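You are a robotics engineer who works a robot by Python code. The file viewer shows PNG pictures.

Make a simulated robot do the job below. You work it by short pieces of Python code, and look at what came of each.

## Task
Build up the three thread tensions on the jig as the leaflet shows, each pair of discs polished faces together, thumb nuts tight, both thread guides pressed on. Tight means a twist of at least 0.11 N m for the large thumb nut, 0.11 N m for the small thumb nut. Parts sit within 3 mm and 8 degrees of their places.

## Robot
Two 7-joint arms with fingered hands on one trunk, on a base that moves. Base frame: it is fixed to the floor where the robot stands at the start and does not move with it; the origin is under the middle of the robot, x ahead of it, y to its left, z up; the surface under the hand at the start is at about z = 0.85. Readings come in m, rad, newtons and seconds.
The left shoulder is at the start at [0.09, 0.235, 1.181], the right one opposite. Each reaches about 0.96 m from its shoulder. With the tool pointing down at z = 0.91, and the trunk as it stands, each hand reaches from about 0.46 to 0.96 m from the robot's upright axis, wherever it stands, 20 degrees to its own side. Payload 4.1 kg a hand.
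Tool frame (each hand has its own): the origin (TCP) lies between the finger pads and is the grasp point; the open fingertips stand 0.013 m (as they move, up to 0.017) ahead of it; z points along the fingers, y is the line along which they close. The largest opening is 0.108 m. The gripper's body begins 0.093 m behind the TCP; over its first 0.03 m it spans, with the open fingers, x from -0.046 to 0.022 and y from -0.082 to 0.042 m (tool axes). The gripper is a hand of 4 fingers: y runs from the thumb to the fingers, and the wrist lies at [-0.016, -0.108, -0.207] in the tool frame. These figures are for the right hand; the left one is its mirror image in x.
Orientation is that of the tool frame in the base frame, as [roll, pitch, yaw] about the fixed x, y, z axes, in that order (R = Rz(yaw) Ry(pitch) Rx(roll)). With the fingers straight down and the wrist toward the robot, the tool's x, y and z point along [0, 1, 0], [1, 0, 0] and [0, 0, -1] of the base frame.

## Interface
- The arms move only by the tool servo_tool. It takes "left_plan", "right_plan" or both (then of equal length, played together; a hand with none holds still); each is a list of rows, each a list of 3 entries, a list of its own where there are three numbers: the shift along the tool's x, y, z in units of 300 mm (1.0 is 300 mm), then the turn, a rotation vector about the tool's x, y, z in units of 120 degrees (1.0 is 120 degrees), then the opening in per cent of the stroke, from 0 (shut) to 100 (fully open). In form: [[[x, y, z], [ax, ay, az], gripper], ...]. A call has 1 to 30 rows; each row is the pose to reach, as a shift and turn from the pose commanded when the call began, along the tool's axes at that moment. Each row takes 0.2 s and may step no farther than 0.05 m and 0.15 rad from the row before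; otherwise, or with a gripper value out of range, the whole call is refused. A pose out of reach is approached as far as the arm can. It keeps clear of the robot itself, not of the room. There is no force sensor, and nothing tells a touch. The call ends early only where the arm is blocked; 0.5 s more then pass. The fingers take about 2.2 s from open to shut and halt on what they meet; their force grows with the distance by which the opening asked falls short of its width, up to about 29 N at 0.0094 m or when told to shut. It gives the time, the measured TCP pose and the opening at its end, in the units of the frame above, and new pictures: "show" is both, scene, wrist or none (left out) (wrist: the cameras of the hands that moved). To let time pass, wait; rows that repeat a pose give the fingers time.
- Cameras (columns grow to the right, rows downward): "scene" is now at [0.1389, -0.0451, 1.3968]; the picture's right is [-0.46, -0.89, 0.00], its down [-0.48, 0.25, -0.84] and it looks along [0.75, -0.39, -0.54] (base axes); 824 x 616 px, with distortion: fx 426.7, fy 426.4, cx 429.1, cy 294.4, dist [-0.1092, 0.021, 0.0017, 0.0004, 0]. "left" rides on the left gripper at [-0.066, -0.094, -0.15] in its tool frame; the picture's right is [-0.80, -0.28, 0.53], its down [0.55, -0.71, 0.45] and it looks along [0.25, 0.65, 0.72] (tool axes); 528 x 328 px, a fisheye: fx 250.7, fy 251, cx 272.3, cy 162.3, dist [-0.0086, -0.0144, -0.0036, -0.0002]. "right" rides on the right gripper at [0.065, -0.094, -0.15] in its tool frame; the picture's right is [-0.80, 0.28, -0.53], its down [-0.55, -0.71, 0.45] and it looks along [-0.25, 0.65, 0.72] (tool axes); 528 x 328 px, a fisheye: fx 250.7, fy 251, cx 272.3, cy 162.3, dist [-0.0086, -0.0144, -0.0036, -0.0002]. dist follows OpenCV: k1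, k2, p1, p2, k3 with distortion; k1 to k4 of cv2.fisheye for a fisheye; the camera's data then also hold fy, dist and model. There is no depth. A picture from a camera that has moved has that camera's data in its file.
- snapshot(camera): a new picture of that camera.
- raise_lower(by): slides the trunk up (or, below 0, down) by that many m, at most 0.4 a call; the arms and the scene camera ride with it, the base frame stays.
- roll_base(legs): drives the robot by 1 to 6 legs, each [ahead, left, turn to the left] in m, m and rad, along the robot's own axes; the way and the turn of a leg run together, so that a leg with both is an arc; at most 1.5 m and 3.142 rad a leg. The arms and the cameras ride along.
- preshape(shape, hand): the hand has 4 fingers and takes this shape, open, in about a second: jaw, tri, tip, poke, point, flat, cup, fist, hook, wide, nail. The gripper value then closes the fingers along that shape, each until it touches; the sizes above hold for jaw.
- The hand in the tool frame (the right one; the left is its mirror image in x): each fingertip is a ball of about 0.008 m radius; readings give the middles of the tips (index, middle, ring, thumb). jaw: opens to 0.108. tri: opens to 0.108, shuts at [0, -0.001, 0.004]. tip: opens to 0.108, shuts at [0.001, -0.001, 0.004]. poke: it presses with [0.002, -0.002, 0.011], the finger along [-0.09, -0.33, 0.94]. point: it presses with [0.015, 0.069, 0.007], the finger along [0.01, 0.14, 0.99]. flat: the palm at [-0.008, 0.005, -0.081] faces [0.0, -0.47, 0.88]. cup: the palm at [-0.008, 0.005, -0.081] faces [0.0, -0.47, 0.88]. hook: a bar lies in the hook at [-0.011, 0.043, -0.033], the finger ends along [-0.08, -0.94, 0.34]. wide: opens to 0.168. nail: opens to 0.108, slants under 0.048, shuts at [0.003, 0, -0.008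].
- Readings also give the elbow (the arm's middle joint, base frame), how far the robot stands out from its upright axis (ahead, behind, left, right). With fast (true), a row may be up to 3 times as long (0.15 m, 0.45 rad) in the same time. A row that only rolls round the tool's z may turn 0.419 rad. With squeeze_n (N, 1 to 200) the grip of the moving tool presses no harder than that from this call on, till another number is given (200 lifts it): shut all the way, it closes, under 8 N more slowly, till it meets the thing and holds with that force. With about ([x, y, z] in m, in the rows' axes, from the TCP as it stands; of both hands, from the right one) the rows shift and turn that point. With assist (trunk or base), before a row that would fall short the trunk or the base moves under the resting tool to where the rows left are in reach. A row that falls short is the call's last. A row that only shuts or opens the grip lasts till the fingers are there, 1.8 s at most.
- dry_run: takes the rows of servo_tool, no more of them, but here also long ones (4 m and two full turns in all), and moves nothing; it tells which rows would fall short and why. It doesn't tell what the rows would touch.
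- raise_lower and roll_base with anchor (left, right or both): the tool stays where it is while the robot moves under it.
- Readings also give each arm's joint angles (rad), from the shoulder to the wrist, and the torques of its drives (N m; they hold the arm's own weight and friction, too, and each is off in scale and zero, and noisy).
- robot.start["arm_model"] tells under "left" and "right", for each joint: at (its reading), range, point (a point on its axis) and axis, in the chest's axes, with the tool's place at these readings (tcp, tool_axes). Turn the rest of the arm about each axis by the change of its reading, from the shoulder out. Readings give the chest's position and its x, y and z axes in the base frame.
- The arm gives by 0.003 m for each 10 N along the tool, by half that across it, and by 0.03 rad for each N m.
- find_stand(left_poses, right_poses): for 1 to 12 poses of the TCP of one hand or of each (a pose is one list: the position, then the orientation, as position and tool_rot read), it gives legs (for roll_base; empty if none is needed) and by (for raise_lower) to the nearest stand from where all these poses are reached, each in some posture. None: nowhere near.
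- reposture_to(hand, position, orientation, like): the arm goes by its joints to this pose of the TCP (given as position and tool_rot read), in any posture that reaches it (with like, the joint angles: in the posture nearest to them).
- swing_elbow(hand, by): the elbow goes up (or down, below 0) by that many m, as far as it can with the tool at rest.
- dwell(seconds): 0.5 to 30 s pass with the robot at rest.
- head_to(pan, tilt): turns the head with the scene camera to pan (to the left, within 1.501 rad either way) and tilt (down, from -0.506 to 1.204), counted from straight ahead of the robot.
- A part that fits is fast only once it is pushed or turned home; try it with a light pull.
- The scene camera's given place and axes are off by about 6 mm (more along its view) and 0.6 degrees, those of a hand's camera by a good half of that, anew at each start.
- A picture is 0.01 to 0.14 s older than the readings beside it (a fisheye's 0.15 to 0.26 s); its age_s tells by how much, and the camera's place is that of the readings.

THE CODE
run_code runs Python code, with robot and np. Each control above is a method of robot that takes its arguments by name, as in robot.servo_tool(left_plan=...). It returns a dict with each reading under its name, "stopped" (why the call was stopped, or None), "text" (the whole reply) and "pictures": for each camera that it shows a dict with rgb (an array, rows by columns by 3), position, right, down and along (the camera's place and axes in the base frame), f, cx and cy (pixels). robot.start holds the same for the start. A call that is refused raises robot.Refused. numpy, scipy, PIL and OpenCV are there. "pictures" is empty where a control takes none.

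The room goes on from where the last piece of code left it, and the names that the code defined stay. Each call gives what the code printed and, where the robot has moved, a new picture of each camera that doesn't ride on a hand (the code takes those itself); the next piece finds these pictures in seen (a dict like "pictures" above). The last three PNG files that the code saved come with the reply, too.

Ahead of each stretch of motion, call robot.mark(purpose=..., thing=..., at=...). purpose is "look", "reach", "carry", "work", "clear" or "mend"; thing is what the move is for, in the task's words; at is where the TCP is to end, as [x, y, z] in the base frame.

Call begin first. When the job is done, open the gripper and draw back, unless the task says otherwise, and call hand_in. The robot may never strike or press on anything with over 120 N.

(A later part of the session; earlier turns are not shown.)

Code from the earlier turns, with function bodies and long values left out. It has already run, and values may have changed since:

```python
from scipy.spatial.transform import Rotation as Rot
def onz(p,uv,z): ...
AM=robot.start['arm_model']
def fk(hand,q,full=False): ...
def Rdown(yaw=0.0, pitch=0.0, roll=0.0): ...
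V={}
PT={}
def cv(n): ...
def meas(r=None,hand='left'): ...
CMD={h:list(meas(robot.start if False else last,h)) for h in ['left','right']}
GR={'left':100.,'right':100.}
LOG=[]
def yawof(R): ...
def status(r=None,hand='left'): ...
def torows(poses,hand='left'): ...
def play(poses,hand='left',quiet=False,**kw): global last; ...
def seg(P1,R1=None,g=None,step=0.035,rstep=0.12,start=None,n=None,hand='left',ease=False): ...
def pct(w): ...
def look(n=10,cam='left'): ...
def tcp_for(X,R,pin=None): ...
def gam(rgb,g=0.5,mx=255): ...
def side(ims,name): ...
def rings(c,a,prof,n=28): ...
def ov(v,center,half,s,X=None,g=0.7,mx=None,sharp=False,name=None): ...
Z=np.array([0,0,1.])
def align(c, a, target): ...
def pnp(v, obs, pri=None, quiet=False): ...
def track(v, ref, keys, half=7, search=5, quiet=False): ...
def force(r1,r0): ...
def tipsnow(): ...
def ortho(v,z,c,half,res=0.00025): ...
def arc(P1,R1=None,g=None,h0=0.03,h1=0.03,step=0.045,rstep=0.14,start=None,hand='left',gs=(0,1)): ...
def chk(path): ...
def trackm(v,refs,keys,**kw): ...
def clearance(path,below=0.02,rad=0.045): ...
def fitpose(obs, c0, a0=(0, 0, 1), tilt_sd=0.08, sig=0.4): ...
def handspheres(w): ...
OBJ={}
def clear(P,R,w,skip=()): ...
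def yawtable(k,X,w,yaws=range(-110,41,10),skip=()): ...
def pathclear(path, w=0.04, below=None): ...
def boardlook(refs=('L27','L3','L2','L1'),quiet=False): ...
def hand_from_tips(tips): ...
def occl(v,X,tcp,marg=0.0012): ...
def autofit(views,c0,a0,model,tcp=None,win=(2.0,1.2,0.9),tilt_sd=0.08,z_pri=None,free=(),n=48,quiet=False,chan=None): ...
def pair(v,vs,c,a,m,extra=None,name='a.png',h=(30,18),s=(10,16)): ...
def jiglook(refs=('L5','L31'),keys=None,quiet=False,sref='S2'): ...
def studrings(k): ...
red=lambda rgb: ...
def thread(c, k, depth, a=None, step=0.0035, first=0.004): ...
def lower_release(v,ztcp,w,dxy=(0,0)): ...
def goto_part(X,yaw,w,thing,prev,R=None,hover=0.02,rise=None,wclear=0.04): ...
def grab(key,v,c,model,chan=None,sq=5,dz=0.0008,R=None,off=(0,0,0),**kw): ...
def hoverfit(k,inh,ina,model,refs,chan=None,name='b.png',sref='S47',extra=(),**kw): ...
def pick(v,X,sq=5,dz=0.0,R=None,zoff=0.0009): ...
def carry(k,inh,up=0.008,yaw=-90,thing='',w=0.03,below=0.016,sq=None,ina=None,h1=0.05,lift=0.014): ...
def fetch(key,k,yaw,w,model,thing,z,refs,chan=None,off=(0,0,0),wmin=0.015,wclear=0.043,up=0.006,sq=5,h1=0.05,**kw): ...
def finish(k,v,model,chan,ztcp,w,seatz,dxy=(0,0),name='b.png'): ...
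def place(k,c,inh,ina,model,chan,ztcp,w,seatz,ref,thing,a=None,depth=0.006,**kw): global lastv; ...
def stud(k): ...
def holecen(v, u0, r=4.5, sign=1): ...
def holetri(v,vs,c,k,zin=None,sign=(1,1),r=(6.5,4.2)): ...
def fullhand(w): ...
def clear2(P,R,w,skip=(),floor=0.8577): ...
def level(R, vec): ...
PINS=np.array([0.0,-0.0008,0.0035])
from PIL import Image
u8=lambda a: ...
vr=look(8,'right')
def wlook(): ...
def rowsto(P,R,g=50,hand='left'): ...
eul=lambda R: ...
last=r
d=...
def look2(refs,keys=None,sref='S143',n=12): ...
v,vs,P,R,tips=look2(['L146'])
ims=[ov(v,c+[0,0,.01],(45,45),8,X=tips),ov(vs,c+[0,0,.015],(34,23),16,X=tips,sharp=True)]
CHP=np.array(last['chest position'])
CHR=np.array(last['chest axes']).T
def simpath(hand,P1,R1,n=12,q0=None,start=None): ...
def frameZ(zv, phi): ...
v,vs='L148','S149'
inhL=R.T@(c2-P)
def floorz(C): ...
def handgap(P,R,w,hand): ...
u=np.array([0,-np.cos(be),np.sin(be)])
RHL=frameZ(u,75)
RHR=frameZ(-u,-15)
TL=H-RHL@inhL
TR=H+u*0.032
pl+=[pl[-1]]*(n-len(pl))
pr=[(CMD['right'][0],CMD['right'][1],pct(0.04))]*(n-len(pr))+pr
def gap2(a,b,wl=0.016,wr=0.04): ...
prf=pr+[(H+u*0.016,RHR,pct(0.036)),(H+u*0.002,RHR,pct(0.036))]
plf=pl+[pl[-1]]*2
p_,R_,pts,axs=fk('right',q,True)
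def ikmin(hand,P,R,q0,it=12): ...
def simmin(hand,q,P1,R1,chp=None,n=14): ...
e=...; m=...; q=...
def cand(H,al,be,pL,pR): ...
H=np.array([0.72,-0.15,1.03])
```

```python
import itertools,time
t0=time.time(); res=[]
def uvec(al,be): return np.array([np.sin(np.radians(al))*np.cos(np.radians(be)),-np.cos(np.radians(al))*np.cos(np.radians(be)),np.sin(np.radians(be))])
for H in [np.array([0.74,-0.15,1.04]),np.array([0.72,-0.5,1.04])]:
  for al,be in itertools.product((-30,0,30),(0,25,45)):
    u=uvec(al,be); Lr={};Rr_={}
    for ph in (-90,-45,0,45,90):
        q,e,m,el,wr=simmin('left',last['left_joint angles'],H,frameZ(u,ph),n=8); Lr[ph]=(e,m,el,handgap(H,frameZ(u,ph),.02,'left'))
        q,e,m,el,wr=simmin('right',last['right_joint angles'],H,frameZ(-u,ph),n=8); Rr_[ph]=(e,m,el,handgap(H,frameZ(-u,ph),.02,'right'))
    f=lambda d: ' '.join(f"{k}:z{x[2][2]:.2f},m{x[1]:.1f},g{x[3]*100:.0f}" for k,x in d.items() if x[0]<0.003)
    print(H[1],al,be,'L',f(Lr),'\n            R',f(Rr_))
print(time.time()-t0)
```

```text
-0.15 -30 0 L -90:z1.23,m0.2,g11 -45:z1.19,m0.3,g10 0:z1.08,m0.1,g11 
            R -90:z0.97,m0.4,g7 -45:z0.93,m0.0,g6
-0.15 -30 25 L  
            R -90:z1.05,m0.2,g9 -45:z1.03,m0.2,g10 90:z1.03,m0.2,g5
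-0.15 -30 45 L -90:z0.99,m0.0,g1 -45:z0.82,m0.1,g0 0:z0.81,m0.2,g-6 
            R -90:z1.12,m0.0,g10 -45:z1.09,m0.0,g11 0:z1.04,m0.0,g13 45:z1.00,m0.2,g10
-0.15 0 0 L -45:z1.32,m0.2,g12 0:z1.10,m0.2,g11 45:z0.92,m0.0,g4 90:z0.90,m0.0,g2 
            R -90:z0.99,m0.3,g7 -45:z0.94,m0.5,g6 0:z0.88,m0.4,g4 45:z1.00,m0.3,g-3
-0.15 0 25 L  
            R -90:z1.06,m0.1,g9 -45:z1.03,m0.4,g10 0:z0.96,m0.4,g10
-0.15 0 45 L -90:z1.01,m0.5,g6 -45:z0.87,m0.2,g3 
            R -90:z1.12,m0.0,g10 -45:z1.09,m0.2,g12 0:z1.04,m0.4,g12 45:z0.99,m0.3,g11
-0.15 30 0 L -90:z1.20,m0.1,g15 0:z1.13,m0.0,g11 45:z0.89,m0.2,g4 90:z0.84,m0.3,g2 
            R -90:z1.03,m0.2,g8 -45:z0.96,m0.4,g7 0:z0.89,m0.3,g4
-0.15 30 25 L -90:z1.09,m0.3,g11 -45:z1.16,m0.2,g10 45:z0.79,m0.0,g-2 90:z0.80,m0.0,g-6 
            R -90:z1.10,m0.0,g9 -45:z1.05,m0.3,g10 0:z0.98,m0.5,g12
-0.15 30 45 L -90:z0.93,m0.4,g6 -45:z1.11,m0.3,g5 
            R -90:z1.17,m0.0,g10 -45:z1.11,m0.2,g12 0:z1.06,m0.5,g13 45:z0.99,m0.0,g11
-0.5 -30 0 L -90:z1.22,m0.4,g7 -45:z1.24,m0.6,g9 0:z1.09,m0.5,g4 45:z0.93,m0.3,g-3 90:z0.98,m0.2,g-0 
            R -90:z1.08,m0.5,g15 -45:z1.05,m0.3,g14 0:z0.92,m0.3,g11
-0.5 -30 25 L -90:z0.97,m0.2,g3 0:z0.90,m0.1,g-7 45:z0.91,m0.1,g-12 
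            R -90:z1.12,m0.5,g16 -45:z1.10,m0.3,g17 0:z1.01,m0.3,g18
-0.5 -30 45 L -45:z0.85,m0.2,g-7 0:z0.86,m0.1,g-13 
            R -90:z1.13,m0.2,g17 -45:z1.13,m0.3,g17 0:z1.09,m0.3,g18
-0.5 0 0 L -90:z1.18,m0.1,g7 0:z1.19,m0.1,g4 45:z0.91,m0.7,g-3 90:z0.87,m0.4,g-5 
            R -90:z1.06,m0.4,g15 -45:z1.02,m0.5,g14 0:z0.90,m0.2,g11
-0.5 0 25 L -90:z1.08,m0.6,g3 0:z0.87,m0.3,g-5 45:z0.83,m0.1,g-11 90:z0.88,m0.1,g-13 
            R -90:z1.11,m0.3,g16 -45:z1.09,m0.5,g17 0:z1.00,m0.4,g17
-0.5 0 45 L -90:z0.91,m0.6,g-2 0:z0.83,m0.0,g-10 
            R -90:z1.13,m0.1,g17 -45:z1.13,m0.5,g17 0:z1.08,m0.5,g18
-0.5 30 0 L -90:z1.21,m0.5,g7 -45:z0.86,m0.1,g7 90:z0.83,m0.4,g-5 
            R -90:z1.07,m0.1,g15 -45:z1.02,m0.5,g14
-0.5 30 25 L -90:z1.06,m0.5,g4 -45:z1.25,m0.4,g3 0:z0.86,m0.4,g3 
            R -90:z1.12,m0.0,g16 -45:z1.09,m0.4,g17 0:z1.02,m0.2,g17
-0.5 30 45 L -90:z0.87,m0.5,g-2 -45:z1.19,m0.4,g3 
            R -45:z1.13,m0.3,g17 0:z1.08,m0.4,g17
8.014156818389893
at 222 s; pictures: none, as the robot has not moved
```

```python
def simrows(hand,path,q=None):
    q=np.array(last[hand+'_joint angles'] if q is None else q); mm=9; ez=9; em=0; fz=9
    for P,R,_ in path:
        q,e,m=ikmin(hand,CHR.T@(P-CHP),CHR.T@R,q,6); pts=fk(hand,q,True)[2]@CHR.T+CHP; mm=min(mm,m); ez=min(ez,pts[3][2]); em=max(em,e)
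    return q,em,mm,m,ez,pts[3],pts[5]
def plans(H,al,be,pL):
    u=uvec(al,be); RL_,RR_=frameZ(u,pL),frameZ(-u,pL-90)
    pl=seg(CMD['left'][0]+[-0.002,0,0.03],n=3); pl+=arc(H-RL_@inhL,RL_,0,h0=0.14,h1=0.02,start=pl[-1],step=0.04,rstep=0.14)
    pr=arc(H+u*0.032,RR_,pct(0.04),h0=0.0,h1=0.02,hand='right',step=0.045,rstep=0.14); pr=[(a,b,pct(0.04)) for a,b,_ in pr]
    return u,RL_,RR_,pl,pr
for H in [np.array([0.70,-0.30,1.03]),np.array([0.69,-0.38,1.03])]:
  for al,be,pL in [(-15,0,0),(-30,0,0),(-20,8,0),(-20,5,10),(-20,10,-10)]:
    u,RL_,RR_,pl,pr=plans(H,al,be,pL)
    q,e,mm,m,ez,el,wr=simrows('left',pl); s=f'{H[1]} {al},{be},{pL} L n{len(pl)} e{e:.3f} m{mm:.2f}/{m:.2f} ez{ez:.2f} g{handgap(H,RL_,.02,"left"):.3f}'
    q,e,mm,m,ez,el,wr=simrows('right',pr); s+=f' | R n{len(pr)} e{e:.3f} m{mm:.2f}/{m:.2f} el{el.round(2)} g{handgap(H,RR_,.02,"right"):.3f} |'
    for yw in (-90,-45,0):
        q2,e,mm,el,wr=simmin('right',q,stud('s3')+[0,0,.01],Rdown(yw)); s+=f' {yw}: e{e:.2f} m{mm:.2f} z{el[2]:.2f}'
    print(s)
```

```text
-0.3 -15,0,0 L n32 e0.000 m0.31/0.31 ez1.11 g0.063 | R n33 e0.000 m0.40/0.46 el[ 0.45 -0.78  1.01] g0.064 | -90: e0.01 m0.02 z1.21 -45: e0.00 m0.02 z1.17 0: e0.00 m0.32 z1.14
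-0.3 -30,0,0 L n30 e0.000 m0.28/0.28 ez1.06 g0.063 | R n36 e0.000 m0.27/0.27 el[ 0.45 -0.78  1.01] g0.064 | -90: e0.01 m0.02 z1.21 -45: e0.00 m0.02 z1.17 0: e0.00 m0.31 z1.15
-0.3 -20,8,0 L n33 e0.000 m0.19/0.19 ez1.01 g0.047 | R n32 e0.000 m0.38/0.38 el[ 0.47 -0.77  1.03] g0.072 | -90: e0.01 m0.02 z1.21 -45: e0.01 m0.02 z1.17 0: e0.00 m0.32 z1.14
-0.3 -20,5,10 L n30 e0.000 m0.22/0.22 ez0.99 g0.048 | R n31 e0.000 m0.33/0.33 el[ 0.46 -0.78  1.02] g0.067 | -90: e0.01 m0.02 z1.21 -45: e0.01 m0.02 z1.17 0: e0.00 m0.32 z1.14
-0.3 -20,10,-10 L n34 e0.000 m0.18/0.18 ez1.04 g0.047 | R n33 e0.000 m0.32/0.44 el[ 0.48 -0.77  1.04] g0.074 | -90: e0.01 m0.02 z1.21 -45: e0.00 m0.02 z1.17 0: e0.00 m0.32 z1.14
-0.38 -15,0,0 L n32 e0.000 m0.34/0.34 ez1.12 g0.063 | R n33 e0.000 m0.43/0.48 el[ 0.38 -0.83  1.04] g0.064 | -90: e0.01 m0.02 z1.21 -45: e0.01 m0.02 z1.17 0: e0.00 m0.32 z1.13
-0.38 -30,0,0 L n30 e0.000 m0.39/0.39 ez1.07 g0.063 | R n36 e0.000 m0.30/0.30 el[ 0.37 -0.84  1.06] g0.064 | -90: e0.01 m0.02 z1.21 -45: e0.00 m0.02 z1.17 0: e0.00 m0.32 z1.14
-0.38 -20,8,0 L n33 e0.000 m0.31/0.31 ez1.01 g0.047 | R n32 e0.000 m0.40/0.40 el[ 0.4  -0.83  1.07] g0.072 | -90: e0.01 m0.02 z1.21 -45: e0.01 m0.02 z1.17 0: e0.00 m0.32 z1.13
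-0.38 -20,5,10 L n30 e0.000 m0.36/0.36 ez0.99 g0.048 | R n31 e0.000 m0.35/0.35 el[ 0.38 -0.83  1.06] g0.067 | -90: e0.01 m0.02 z1.21 -45: e0.01 m0.02 z1.17 0: e0.00 m0.32 z1.13
-0.38 -20,10,-10 L n34 e0.000 m0.27/0.27 ez1.05 g0.047 | R n33 e0.000 m0.36/0.45 el[ 0.41 -0.82  1.07] g0.074 | -90: e0.01 m0.02 z1.21 -45: e0.01 m0.02 z1.17 0: e0.00 m0.32 z1.14
at 222 s; pictures: none, as the robot has not moved
```

```python
def trap(n,a=0.2,b=0.3):
    u=(np.arange(n)+0.5)/n; v=np.minimum(1,np.minimum(u/a,(1-u)/b)); s=np.cumsum(v); return s/s[-1]
def bez(P0,R0_,P1,R1,n,c0,c1,g,a=0.2,b=0.3,r0=0.0,r1=1.0):
    P0=np.array(P0,float);P1=np.array(P1,float); w=Rot.from_matrix(R0_.T@R1).as_rotvec()
    tt=np.linspace(0,1,500)[:,None]; B=(1-tt)**3*P0+3*(1-tt)**2*tt*(P0+c0)+3*(1-tt)*tt**2*(P1+c1)+tt**3*P1
    L=np.r_[0,np.cumsum(np.linalg.norm(np.diff(B,axis=0),axis=1))]; L/=L[-1]; out=[]
    for s in trap(n,a,b):
        P=np.array([np.interp(s,L,B[:,k]) for k in range(3)]); sr=np.clip((s-r0)/(r1-r0),0,1)
        out.append((P,R0_@Rot.from_rotvec(w*sr).as_matrix(),g))
    return out
def steps(path,hand):
    seq=[(CMD[hand][0],CMD[hand][1],0)]+list(path)
    return max(np.linalg.norm(a[0]-b[0]) for a,b in zip(seq[:-1],seq[1:])).round(3),max(Rot.from_matrix(a[1].T@b[1]).magnitude() for a,b in zip(seq[:-1],seq[1:])).round(3)
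def play2(pl,pr,**kw):
    global last
    r=robot.servo_tool(left_plan=torows(pl),right_plan=torows(pr,'right'),**kw); last=r
    for hand,ch in (('left',pl),('right',pr)):
        CMD[hand]=[np.array(ch[-1][0],float),np.array(ch[-1][1])]; GR[hand]=ch[-1][2]; LOG.append((hand,CMD[hand][0].copy(),CMD[hand][1].copy(),GR[hand],{k:v for k,v in r.items() if k!='pictures'}))
        if r['stopped']: print('STOPPED',r['stopped']); CMD[hand]=list(meas(r,hand))
        status(r,hand)
    return r
H=np.array([0.70,-0.34,1.03]); u=uvec(-18,0); RHL,RHR=frameZ(u,0),frameZ(-u,-90)
P0,R0_=CMD['left']
pl=bez(P0,R0_,H-RHL@inhL,RHL,25,np.array([0,0,0.16]),np.array([0.04,0.06,0.02]),0,r0=0.06); pl+=[pl[-1]]
P0,R0_=CMD['right']
pr=bez(P0,R0_,H+u*0.034,RHR,25,np.array([-0.02,0.05,0]),u*0.08,pct(0.038)); pr+=[pr[-1]]
print(steps(pl,'left'),steps(pr,'right'))
print(simrows('left',pl)[1:],simrows('right',pr)[1:])
print([round(handgap(p_[0],p_[1],0.02,'left')*1000) for p_ in pl]); print([round(handgap(p_[0],p_[1],0.05,'right')*1000) for p_ in pr])
print([round(gap2(a,b)*1000) for a,b in zip(pl,pr)]); print([clear2(p_[0],p_[1],0.02)[0] for p_ in pl[:8]])
d=robot.dry_run(left_plan=torows(pl),right_plan=torows(pr,'right'))['text']; print(d[:200])
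assert 'every row' in d and max(steps(pl,'left')[1],steps(pr,'right')[1])<0.15 and min(gap2(a,b) for a,b in zip(pl,pr))>0.015 and min(handgap(p_[0],p_[1],0.02,'left') for p_ in pl[8:])>0.03
robot.mark(purpose='mend',thing='small upper disc: turn it over by passing it to the right hand',at=H.tolist())
last=robot.preshape(shape='tip',hand='right')
r=play2(pl,pr,squeeze_n=5)
vl=look(12); vr=look(12,'right'); vs=look(8,'scene')
side([ov(vl,H,(60,50),6),ov(vr,H,(60,50),6),ov(vs,H,(40,42),7)],'a.png')
```

```text
Traceback (most recent call last):
  File "code120", line 27, in <module>
    print(steps(pl,'left'),steps(pr,'right'))
          ~~~~~^^^^^^^^^^^
  File "code120", line 13, in steps
    return max(np.linalg.norm(a[0]-b[0]) for a,b in zip(seq[:-1],seq[1:])).round(3),max(Rot.from_matrix(a[1].T@b[1]).magnitude() for a,b in zip(seq[:-1],seq[1:])).round(3)
                                                                                    ^^^^^^^^^^^^^^^^^^^^^^^^^^^^^^^^^^^^^^^^^^^^^^^^^^^^^^^^^^^^^^^^^^^^^^^^^^^^^^^^^^^^
AttributeError: 'float' object has no attribute 'round'
at 222 s; pictures: none, as the robot has not moved
```

```python
def steps(path,hand):
    seq=[(CMD[hand][0],CMD[hand][1],0)]+list(path)
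    return round(float(max(np.linalg.norm(a[0]-b[0]) for a,b in zip(seq[:-1],seq[1:]))),3),round(float(max(Rot.from_matrix(a[1].T@b[1]).magnitude() for a,b in zip(seq[:-1],seq[1:]))),3)
print(steps(pl,'left'),steps(pr,'right'))
print(simrows('left',pl)[1:],simrows('right',pr)[1:])
print([round(handgap(p_[0],p_[1],0.02,'left')*1000) for p_ in pl]); print([round(handgap(p_[0],p_[1],0.05,'right')*1000) for p_ in pr])
print([round(gap2(a,b)*1000) for a,b in zip(pl,pr)]); print([clear2(p_[0],p_[1],0.02)[0] for p_ in pl[:8]])
d=robot.dry_run(left_plan=torows(pl),right_plan=torows(pr,'right'))['text']; print(d[:200])
assert 'every row' in d and max(steps(pl,'left')[1],steps(pr,'right')[1])<0.15 and min(gap2(a,b) for a,b in zip(pl,pr))>0.015 and min(handgap(p_[0],p_[1],0.02,'left') for p_ in pl[8:])>0.03
robot.mark(purpose='mend',thing='small upper disc: turn it over by passing it to the right hand',at=H.tolist())
last=robot.preshape(shape='tip',hand='right')
r=play2(pl,pr,squeeze_n=5)
vl=look(12); vr=look(12,'right'); vs=look(8,'scene')
side([ov(vl,H,(60,50),6),ov(vr,H,(60,50),6),ov(vs,H,(40,42),7)],'a.png')
```

```text
(0.021, 0.111) (0.014, 0.122)
(np.float64(7.683625956537538e-11), np.float64(0.32672365152456306), np.float64(0.32672365152456306), np.float64(1.1065079195927439), array([0.5705, 0.2072, 1.1074]), array([ 0.6602, -0.1082,  1.0122])) (np.float64(2.0006816768955496e-15), np.float64(0.4415998694486021), np.float64(0.44159986944860297), np.float64(1.0316569357957628), array([ 0.4146, -0.8103,  1.0317]), array([ 0.6101, -0.5642,  1.1381]))
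[-29, -22, -12, 4, 21, 39, 55, 69, 82, 92, 101, 109, 115, 124, 132, 98, 99, 100, 85, 79, 73, 68, 65, 62, 61, 61]
[249, 248, 246, 243, 237, 230, 223, 215, 207, 199, 192, 184, 176, 169, 145, 142, 78, 70, 66, 63, 61, 60, 60, 59, 59, 59]
[473, 469, 462, 455, 446, 434, 420, 400, 376, 350, 323, 295, 267, 239, 211, 183, 153, 121, 93, 71, 53, 41, 33, 27, 25, 25]
[('wS', np.float64(4.8)), ('wS', np.float64(8.4)), ('pin34', np.float64(15.4)), ('cL2', np.float64(22.9)), ('cL2', np.float64(34.8)), ('cL2', np.float64(48.4)), ('cL2', np.float64(61.3)), ('cL2', np.float64(75.4))]
every row is in reach
left fingertips at the last pose, as now bent (base frame): [[0.715, -0.336, 1.031], [0.714, -0.278, 1.02], [0.713, -0.271, 1.002], [0.686, -0.325, 1.03]]
right fingertips at the
t=229.2 P=[ 0.6957 -0.3392  1.0295] yaw=-17.9 dP(mm)=[-3.5 -0.7  1. ] dR(mrad)=[-4.  1.  1.] w=0.0002 stopped=None
  tips [[-0.0027, 0.006, -0.0072], [0.0094, -0.0036, -0.0602], [0.0266, -0.0059, -0.0693], [-0.0037, -0.0045, -0.0094]] 
  q [1.152, 0.908, -1.311, 2.169, 2.498, 0.272, 0.4] elbow [0.5741, 0.21, 1.1156] tau [14.1, 3.72, 9.97, 2.13, -0.52, 0.56, 0.07]
t=229.2 P=[ 0.6878 -0.3707  1.0329] yaw=-140.0 dP(mm)=[-1.7  1.6  2.9] dR(mrad)=[-2.  3. -1.] w=0.0381 stopped=None
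  tips [[-0.0002, 0.0261, 0.0056], [-0.0084, -0.0042, -0.0507], [-0.0264, -0.008, -0.0602], [-0.0022, -0.0268, 0.0032]] 
  q [0.511, 1.114, -0.407, 2.091, -1.442, 1.007, -0.492] elbow [0.412, -0.8096, 1.0375] tau [12.42, 11.99, 7.45, 3.04, 1.14, -0.61, -0.07]
view L150
view R151
view S152
L150 org (216, 154) s 6 width 720
R151 org (188, 167) s 6 width 720
S152 org (423, 241) s 7 width 560
at 229 s; pictures: scene, a.png
```

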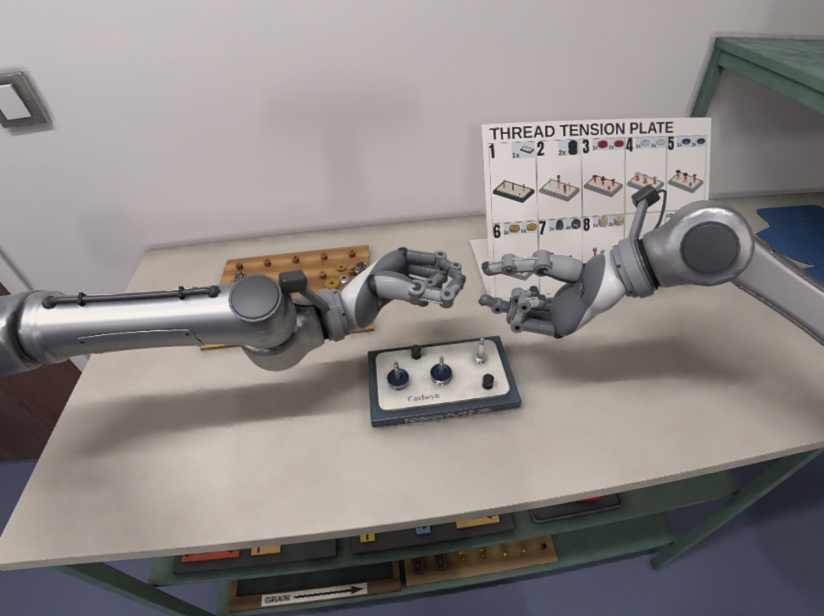

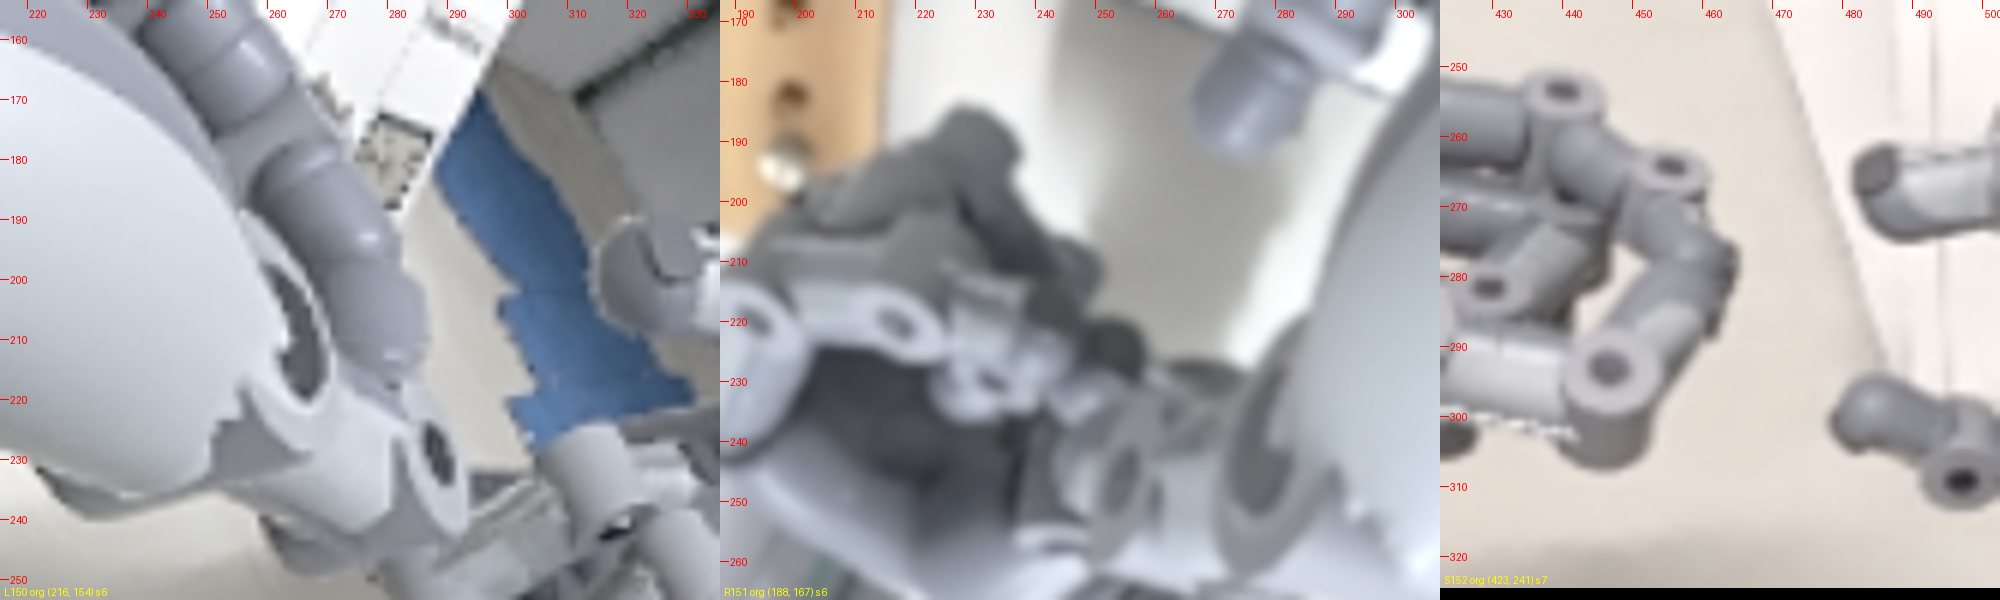

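```python
im=Image.fromarray(u8(V['S152']['rgb'])); im.crop((130,220,560,440)).resize((1720,880),Image.LANCZOS).save('a.png')
side([Image.fromarray(u8(gam(V[k]['rgb'],0.8))).resize((1056,656),Image.LANCZOS) for k in ('R151',)],'b.png')
side([Image.fromarray(u8(gam(V[k]['rgb'],0.8))).resize((1056,656),Image.LANCZOS) for k in ('L150',)],'c.png')
```

```text
at 229 s; pictures: a.png, b.png, c.png
```

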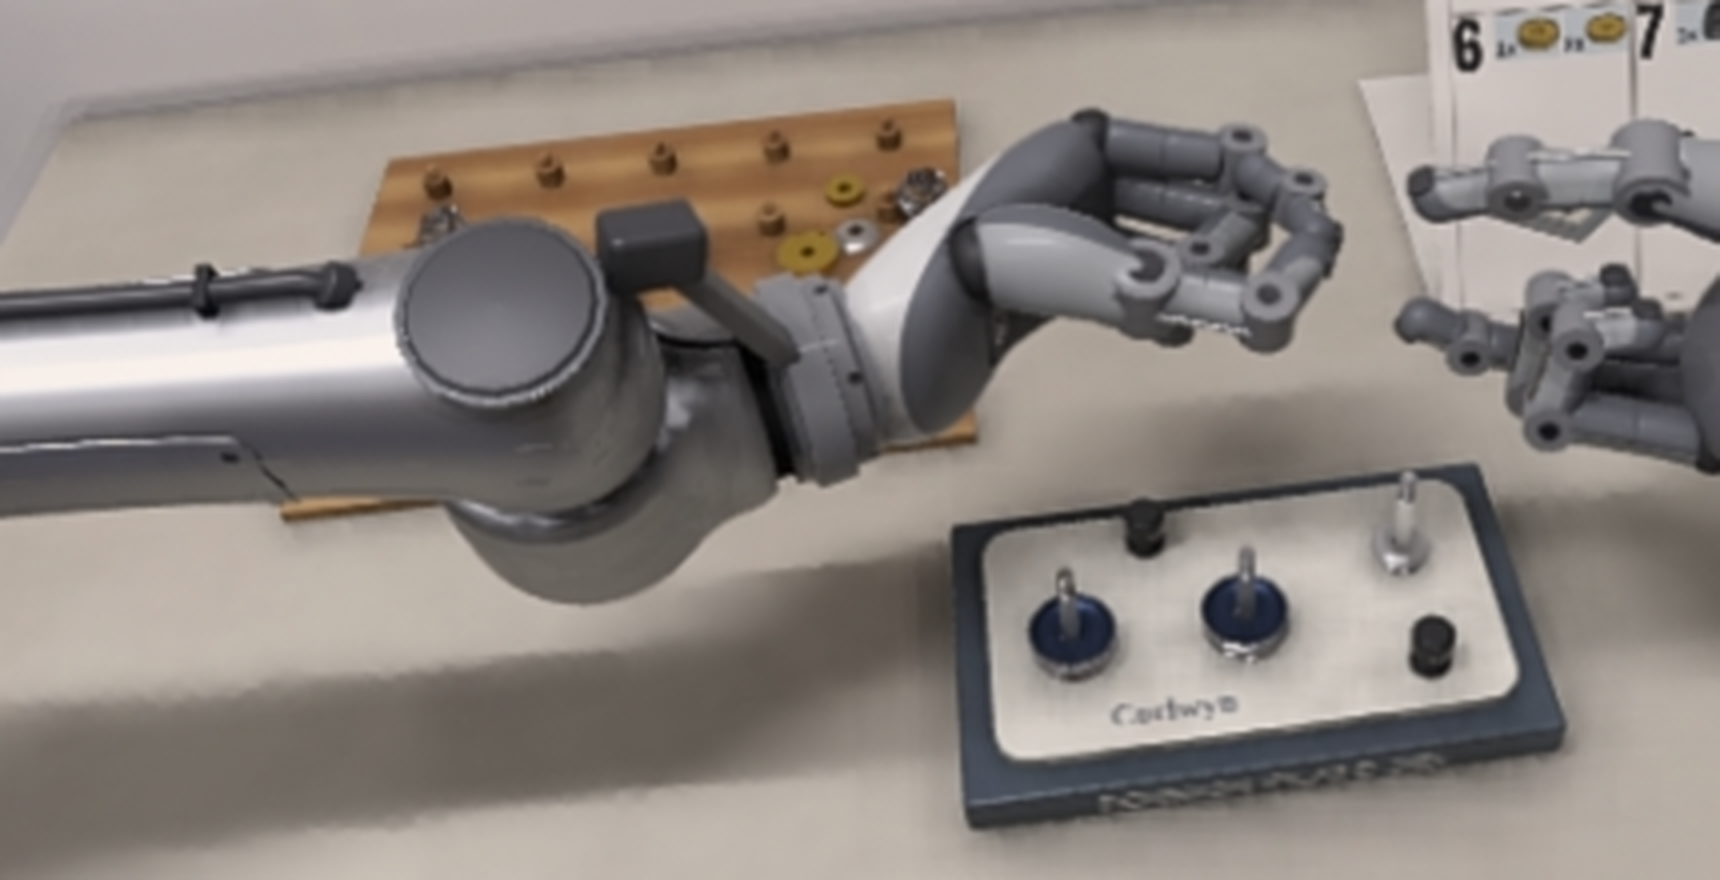

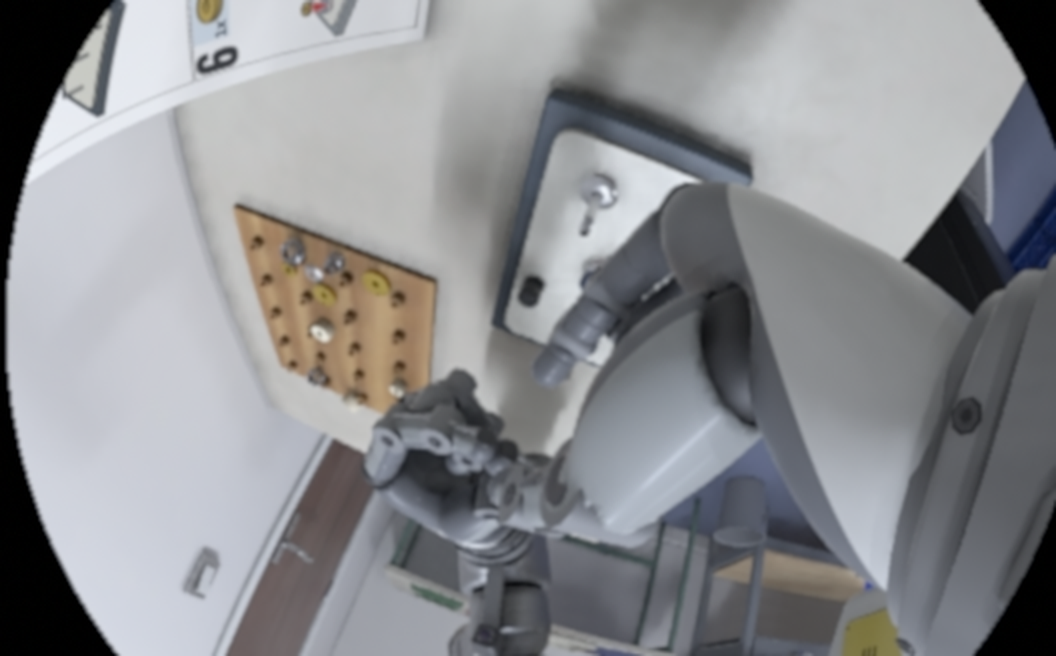

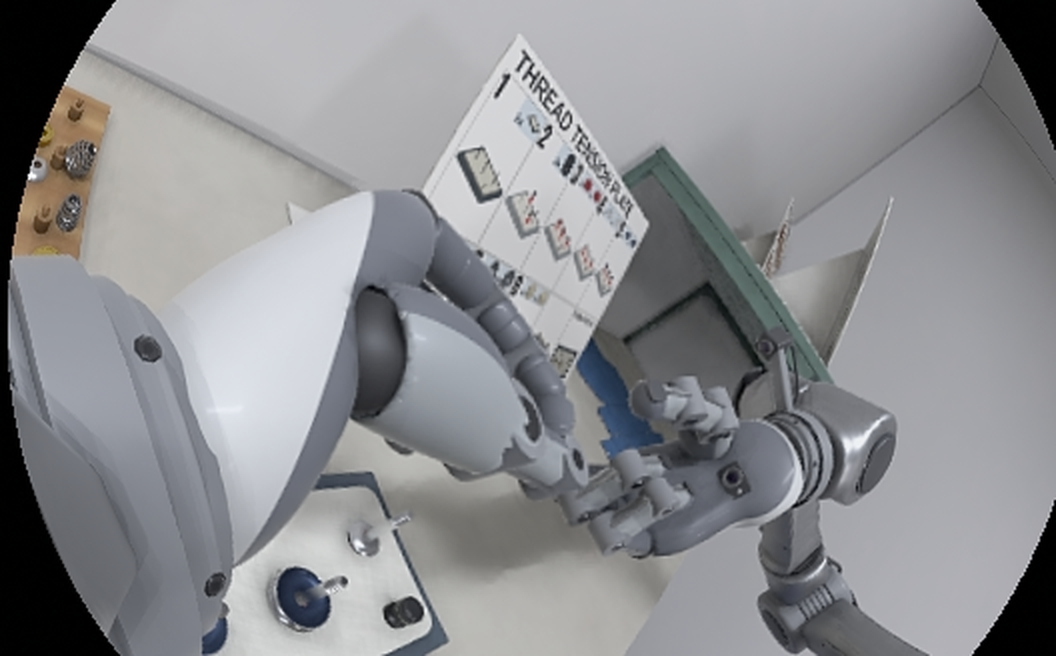

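```python
vs='S152'; pnp(vs,track(vs,'S143',['wS','wL1','tC','tw','tn','kFR','kFL','kBL'],5,3))
us,_=holecen(vs,(344,278),2.6,-1); h=onz(cv(vs),us,0.8635)[0]; print(us,h)
c=h-[0,0,.0037]
side([ov(vs,h,(24,20),14,X=np.r_[rings(c,Z,[(0.0115,0)]),[PT['wS'],PT['wL1']]],sharp=True),ov('S143',h,(24,20),14,X=[PT['wS'],PT['wL1']],sharp=True),ov('R151',h,(20,20),14,sharp=True)],'a.png')
```

```text
S152 dv [-0.1 -0.1  0.   0.2  0.1 -0.1] res {'wL1': [-0.2, -0.0], 'tC': [0.0, 0.0], 'tw': [0.0, -0.0], 'tn': [0.0, -0.0], 'kFR': [-0.0, 0.2], 'kFL': [-0.0, 0.0], 'kBL': [0.2, -0.1]}
[343.4575 277.14  ] [ 0.9252 -0.1566  0.8635]
S152 org (319, 257) s 14 width 672
S143 org (319, 257) s 14 width 672
R151 org (135, 118) s 14 width 560
at 229 s; pictures: a.png
```

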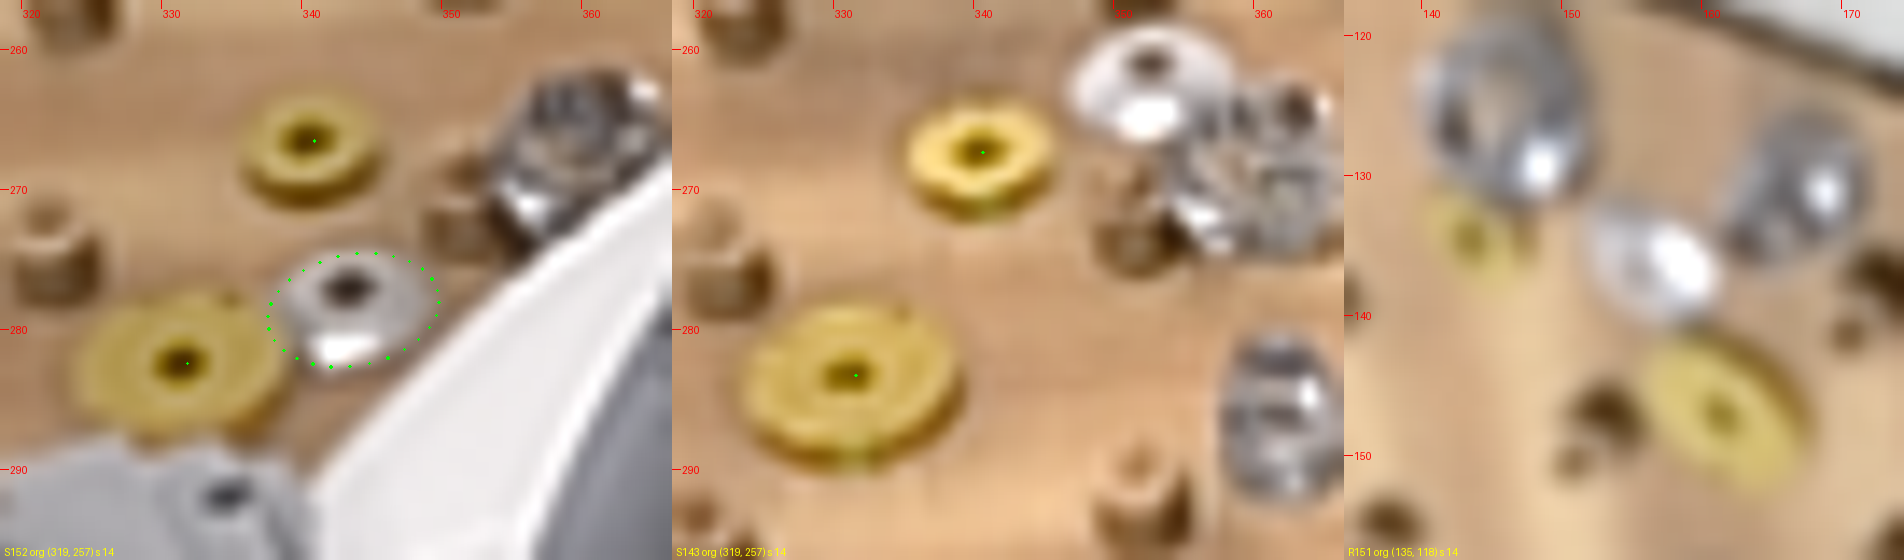

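```python
D=np.array([0.9252,-0.1566,0.8655])
OBJ['wL1']=(np.array([0.9112,-0.136]),0.0142,0.865)
for yaw in (20,30,35,40,45,50,55,60,70,-125,-135):
    R=Rdown(yaw); T=tcp_for(D,R,PINS)
    q,e,mm,el,wr=simmin('left',last['left_joint angles'],T,R,n=20)
    print(yaw,[(k,float(x)) for k,x in clear2(T,R,0.028)],[(k,float(x)) for k,x in clear2(T,R,0.021)],f'e{e:.3f} m{mm:.2f}',el.round(2),q.round(2))
W=np.array([0.9548,-0.1508,0.868])
for yaw in (30,40,50,60,70,90):
    R=Rdown(yaw); T=tcp_for(W,R,PINS); print('on wS',yaw,[(k,float(x)) for k,x in clear2(T,R,0.03,skip=('wS',))])
```

```text
20 [('wS', -8.0), ('pin14', 4.9), ('peg14', 5.8)] [('wS', -6.6), ('wL1', 4.6), ('pin14', 7.4)] e0.327 m0.02 [ 0.52 -0.27  1.35] [ 2.32 -0.17 -2.55  1.67  2.84  0.01  1.19]
30 [('wS', -6.7), ('cS', 2.7), ('pin14', 5.4)] [('wS', -4.6), ('cS', 4.9), ('wL1', 7.3)] e0.328 m0.02 [ 0.52 -0.28  1.34] [ 2.33 -0.21 -2.55  1.63  2.83 -0.14  1.42]
35 [('wS', -4.9), ('cS', 1.0), ('pin14', 6.8)] [('wS', -3.3), ('cS', 3.5), ('wL1', 8.6)] e0.324 m0.02 [ 0.52 -0.28  1.34] [ 2.32 -0.21 -2.55  1.61  2.79 -0.22  1.54]
40 [('wS', -3.0), ('cS', -0.1), ('peg14', 8.4)] [('wS', -1.8), ('cS', 2.5), ('wL1', 7.7)] e0.315 m0.02 [ 0.52 -0.27  1.33] [ 2.3  -0.2  -2.55  1.58  2.73 -0.29  1.66]
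45 [('wS', -1.1), ('cS', -0.7), ('wL1', 8.3)] [('wS', -0.3), ('cS', 2.1), ('wL1', 6.3)] e0.298 m0.02 [ 0.53 -0.26  1.33] [ 2.27 -0.18 -2.55  1.54  2.65 -0.38  1.79]
50 [('cS', -0.4), ('wS', 0.9), ('peg23', 6.3)] [('wS', 1.3), ('cS', 2.3), ('wL1', 4.8)] e0.270 m0.02 [ 0.55 -0.25  1.33] [ 2.23 -0.14 -2.55  1.49  2.55 -0.48  1.92]
55 [('cS', 0.5), ('wS', 2.9), ('peg23', 4.4)] [('wS', 3.0), ('cS', 3.1), ('wL1', 3.3)] e0.227 m0.02 [ 0.57 -0.23  1.32] [ 2.17 -0.09 -2.55  1.43  2.42 -0.61  2.06]
60 [('cS', 2.0), ('peg23', 2.7), ('wL1', 3.2)] [('wL1', 1.8), ('cS', 4.3), ('wS', 4.7)] e0.160 m0.02 [ 0.59 -0.19  1.31] [ 2.09 -0.01 -2.55  1.35  2.26 -0.76  2.19]
70 [('wL1', -0.4), ('peg23', 0.5), ('pin23', 1.0)] [('wL1', -1.5), ('cL2', 3.0), ('pin23', 3.1)] e0.035 m0.02 [ 0.62 -0.15  1.28] [ 1.97  0.08 -2.55  1.2   2.14 -1.01  2.32]
-125 [('cS', 2.3), ('wS', 2.9), ('wL1', 4.2)] [('wL1', 2.8), ('wS', 3.3), ('cS', 4.9)] e0.023 m0.16 [ 0.65 -0.03  1.12] [ 1.34  0.25 -0.61  0.47  1.52 -1.78 -1.71]
-135 [('wS', -0.7), ('cS', 1.2), ('wL1', 7.4)] [('wS', 0.4), ('cS', 4.0), ('wL1', 5.6)] e0.055 m0.06 [ 0.65 -0.07  1.14] [ 1.43  0.19 -0.6   0.25  1.51 -1.88 -1.89]
on wS 30 [('peg24', -2.6), ('pin24', 0.4), ('cL2', 4.2)]
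on wS 40 [('peg24', -5.8), ('pin24', -4.5), ('cL2', -0.2)]
on wS 50 [('pin24', -7.5), ('peg24', -7.3), ('cL2', -4.2)]
on wS 60 [('cL2', -6.9), ('peg24', -6.6), ('pin24', -6.3)]
on wS 70 [('cL2', -7.7), ('peg24', -3.9), ('pin24', -1.4)]
on wS 90 [('cL2', -2.4), ('peg24', 3.5), ('peg23', 7.1)]
at 229 s; pictures: none, as the robot has not moved
```

```python
for yaw in (-118,-122,-126):
  for lean in (6,10,14):
    R=Rdown(yaw,0,lean); T=tcp_for(D,R,PINS)
    q,e,mm,el,wr=simmin('left',last['left_joint angles'],T,R,n=20)
    print(yaw,lean,[(k,float(x)) for k,x in clear2(T,R,0.028)],[(k,float(x)) for k,x in clear2(T,R,0.021)],f'e{e:.3f} m{mm:.2f}',el.round(2),q.round(2), robot.dry_run(left_plan=rowsto(T,R))['text'][:60])
for yaw in (-80,-90,-100):
    R=Rdown(yaw,0,5); T=tcp_for(W,R,PINS); print('on wS',yaw,[(k,float(x)) for k,x in clear2(T,R,0.028,skip=('wS',))])
```

```text
-118 6 [('pin23', 1.0), ('peg23', 1.7), ('wL1', 1.8)] [('wL1', 0.7), ('pin23', 2.6), ('peg23', 3.7)] e0.000 m0.41 [0.64 0.03 1.1 ] [ 1.27  0.41 -0.82  0.77  1.75 -1.55 -1.57] every row is in reach
left fingertips at the last pose, as n
-118 10 [('pin23', 0.2), ('peg23', 1.4), ('wL1', 1.8)] [('wL1', 0.6), ('pin23', 1.9), ('peg23', 3.3)] e0.000 m0.41 [0.63 0.06 1.09] [ 1.22  0.47 -0.81  0.92  1.75 -1.48 -1.54] every row is in reach
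left fingertips at the last pose, as n
-118 14 [('pin23', -0.5), ('peg23', 1.1), ('wL1', 1.8)] [('wL1', 0.6), ('pin23', 1.3), ('peg23', 2.9)] e0.000 m0.41 [0.62 0.08 1.08] [ 1.17  0.51 -0.81  1.04  1.74 -1.42 -1.54] every row is in reach
left fingertips at the last pose, as n
-122 6 [('cS', 2.4), ('pin23', 2.7), ('peg23', 2.7)] [('wL1', 1.8), ('pin23', 3.9), ('wS', 4.3)] e0.000 m0.37 [0.64 0.01 1.11] [ 1.3   0.37 -0.81  0.67  1.74 -1.61 -1.68] every row is in reach
left fingertips at the last pose, as n
-122 10 [('pin23', 1.8), ('cS', 1.9), ('peg23', 2.4)] [('wL1', 1.8), ('pin23', 3.2), ('peg23', 4.0)] e0.000 m0.41 [0.64 0.04 1.09] [ 1.24  0.44 -0.8   0.85  1.74 -1.54 -1.64] every row is in reach
left fingertips at the last pose, as n
-122 14 [('pin23', 0.9), ('cS', 1.5), ('peg23', 2.0)] [('wL1', 1.8), ('pin23', 2.4), ('peg23', 3.6)] e0.000 m0.41 [0.63 0.07 1.08] [ 1.19  0.48 -0.78  0.97  1.73 -1.48 -1.62] every row is in reach
left fingertips at the last pose, as n
-126 6 [('cS', 1.6), ('wS', 2.6), ('peg23', 4.0)] [('wL1', 3.0), ('wS', 3.0), ('cS', 4.3)] e0.000 m0.30 [ 0.65 -0.02  1.12] [ 1.35  0.31 -0.79  0.52  1.71 -1.67 -1.81] every row is in reach
left fingertips at the last pose, as n
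-126 10 [('cS', 1.3), ('wS', 2.6), ('peg23', 3.6)] [('wL1', 3.0), ('wS', 3.1), ('cS', 4.0)] e0.000 m0.37 [0.64 0.03 1.1 ] [ 1.26  0.4  -0.78  0.76  1.73 -1.6  -1.73] every row is in reach
left fingertips at the last pose, as n
-126 14 [('cS', 1.1), ('wS', 2.7), ('pin23', 2.7)] [('wL1', 2.9), ('wS', 3.1), ('pin23', 3.8)] e0.000 m0.41 [0.63 0.05 1.08] [ 1.21  0.45 -0.77  0.9   1.73 -1.54 -1.71] every row is in reach
left fingertips at the last pose, as n
on wS -80 [('cL2', 1.8), ('peg23', 4.0), ('pin23', 4.2)]
on wS -90 [('cL2', -2.3), ('peg24', 3.5), ('peg23', 7.5)]
on wS -100 [('cL2', -5.5), ('peg24', -0.4), ('pin24', 3.2)]
at 229 s; pictures: scene
```

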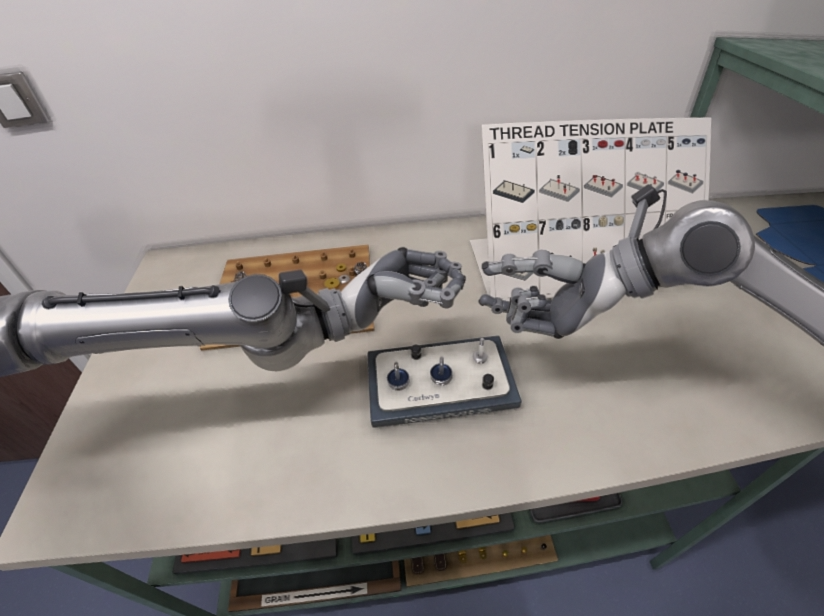

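```python
RN=level(Rdown(-124,0,7),[-1.3,34,0.0]); T=tcp_for(D,RN,PINS)+[0,0,0.024]
robot.mark(purpose='mend',thing='small upper disc: pick it up again',at=tcp_for(D,RN,PINS).tolist())
P0,R0_=CMD['left']
pl=bez(P0,R0_,T,RN,22,-u*0.09+[0,0,0.02],np.array([0,0,0.10]),pct(0.030),r1=0.92); pl+=[pl[-1]]
print(steps(pl,'left'),simrows('left',pl)[1:],[round(handgap(p_[0],p_[1],0.06,'left')*1000) for p_ in pl],[round(gap2(a,(*CMD['right'],0),wl=0.108)*1000) for a in pl[:8]])
assert chk(pl) and steps(pl,'left')[1]<0.15
last=robot.preshape(shape='tip',hand='left'); GR['left']=100
play(pl,squeeze_n=5)
v,vs,P,R,tips=look2(['L142','L144'])
ims=[ov(v,D,(60,55),7,X=np.r_[rings(D-[0,0,.0057],Z,[(0.0115,0),(0.0036,0.0037)]),[PT['wS'],PT['wL1']],tips]),ov(vs,D+[0,0,.01],(34,24),16,X=np.r_[[D-[0,0,.002],PT['wS']],tips],sharp=True)]; side(ims,'d.png')
```

```text
(0.021, 0.152) (np.float64(1.9341617982795234e-12), np.float64(0.29452628044280926), np.float64(0.361654319488836), np.float64(1.0205423043003756), array([0.6437, 0.0178, 1.1152]), array([ 0.978 , -0.0614,  1.0999])) [63, 66, 70, 76, 87, 86, 80, 74, 101, 94, 87, 79, 71, 62, 51, 39, 28, 16, 6, -2, -7, -9, -9] [57, 59, 63, 71, 84, 97, 110, 123]
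23 every row is in reach
Traceback (most recent call last):
  File "code126", line 6, in <module>
    assert chk(pl) and steps(pl,'left')[1]<0.15
           ^^^^^^^^^^^^^^^^^^^^^^^^^^^^^^^^^^^^
AssertionError
at 229 s; pictures: scene
```

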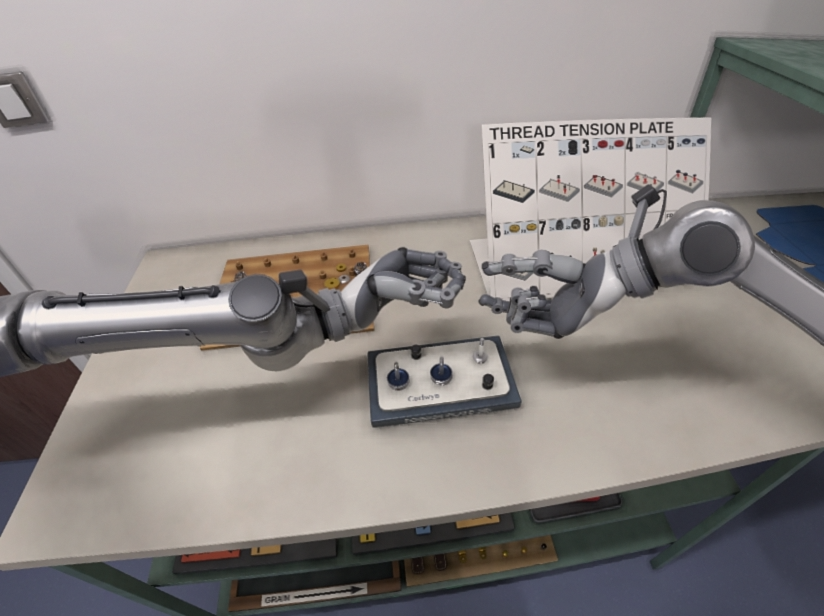

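```python
pl=bez(P0,R0_,T,RN,24,-u*0.07+[0,0,0.03],np.array([0,0,0.10]),pct(0.030),r1=0.92); pl+=[pl[-1]]
print(steps(pl,'left'),simrows('left',pl)[1:],[clear2(p_[0],p_[1],0.03)[0] for p_ in pl[-5:]])
assert chk(pl) and steps(pl,'left')[1]<0.15
last=robot.preshape(shape='tip',hand='left'); GR['left']=100
play(pl,squeeze_n=5)
v,vs,P,R,tips=look2(['L142','L144'])
ims=[ov(v,D,(60,55),7,X=np.r_[rings(D-[0,0,.0057],Z,[(0.0115,0),(0.0036,0.0037)]),[PT['wS'],PT['wL1']],tips]),ov(vs,D+[0,0,.01],(34,24),16,X=np.r_[[D-[0,0,.002],PT['wS']],tips],sharp=True)]; side(ims,'d.png')
```

```text
(0.02, 0.14) (np.float64(9.752850101109367e-13), np.float64(0.29465132696130625), np.float64(0.3631020588648255), np.float64(1.023288985345674), array([0.6438, 0.018 , 1.1156]), array([ 0.978 , -0.0614,  1.0999])) [('cS', np.float64(18.9)), ('cS', np.float64(14.6)), ('cS', np.float64(12.4)), ('cS', np.float64(11.8)), ('cS', np.float64(11.8))]
25 every row is in reach
t=236.0 P=[ 0.9235 -0.1587  0.8924] yaw=-124.1 dP(mm)=[-0.9 -1.7 -0.6] dR(mrad)=[ 3. -1. -2.] w=0.0299 stopped=None
  tips [[0.0007, 0.0228, 0.0039], [0.0087, -0.0037, -0.0514], [0.0267, -0.0083, -0.059], [0.0011, -0.0245, 0.0025]] 
  q [1.292, 0.426, -0.798, 0.803, 1.761, -1.632, -1.627] elbow [0.6423, 0.0338, 1.1123] tau [19.7, 5.4, 5.64, 3.75, 0.17, 0.1, 0.18]
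view L153
L153 dv [ 1.7 -0.6 -0.6  0.  -0.2  0.2] res {'wL1': [0.1, 0.1], 'wL2': [-0.0, 0.0], 'nL1': [-0.1, -0.0]}
view S154
tcp [ 0.9241 -0.1573  0.8932] [-0.3 -0.3  0.2] tips [[0.9122860414896762, -0.1768456357354435, 0.8895035937853656], [0.9390291572365713, -0.13782440102717647, 0.8907521937975819]]
L153 org (237, 161) s 7 width 840
S154 org (308, 248) s 16 width 1088
at 236 s; pictures: scene, d.png
```

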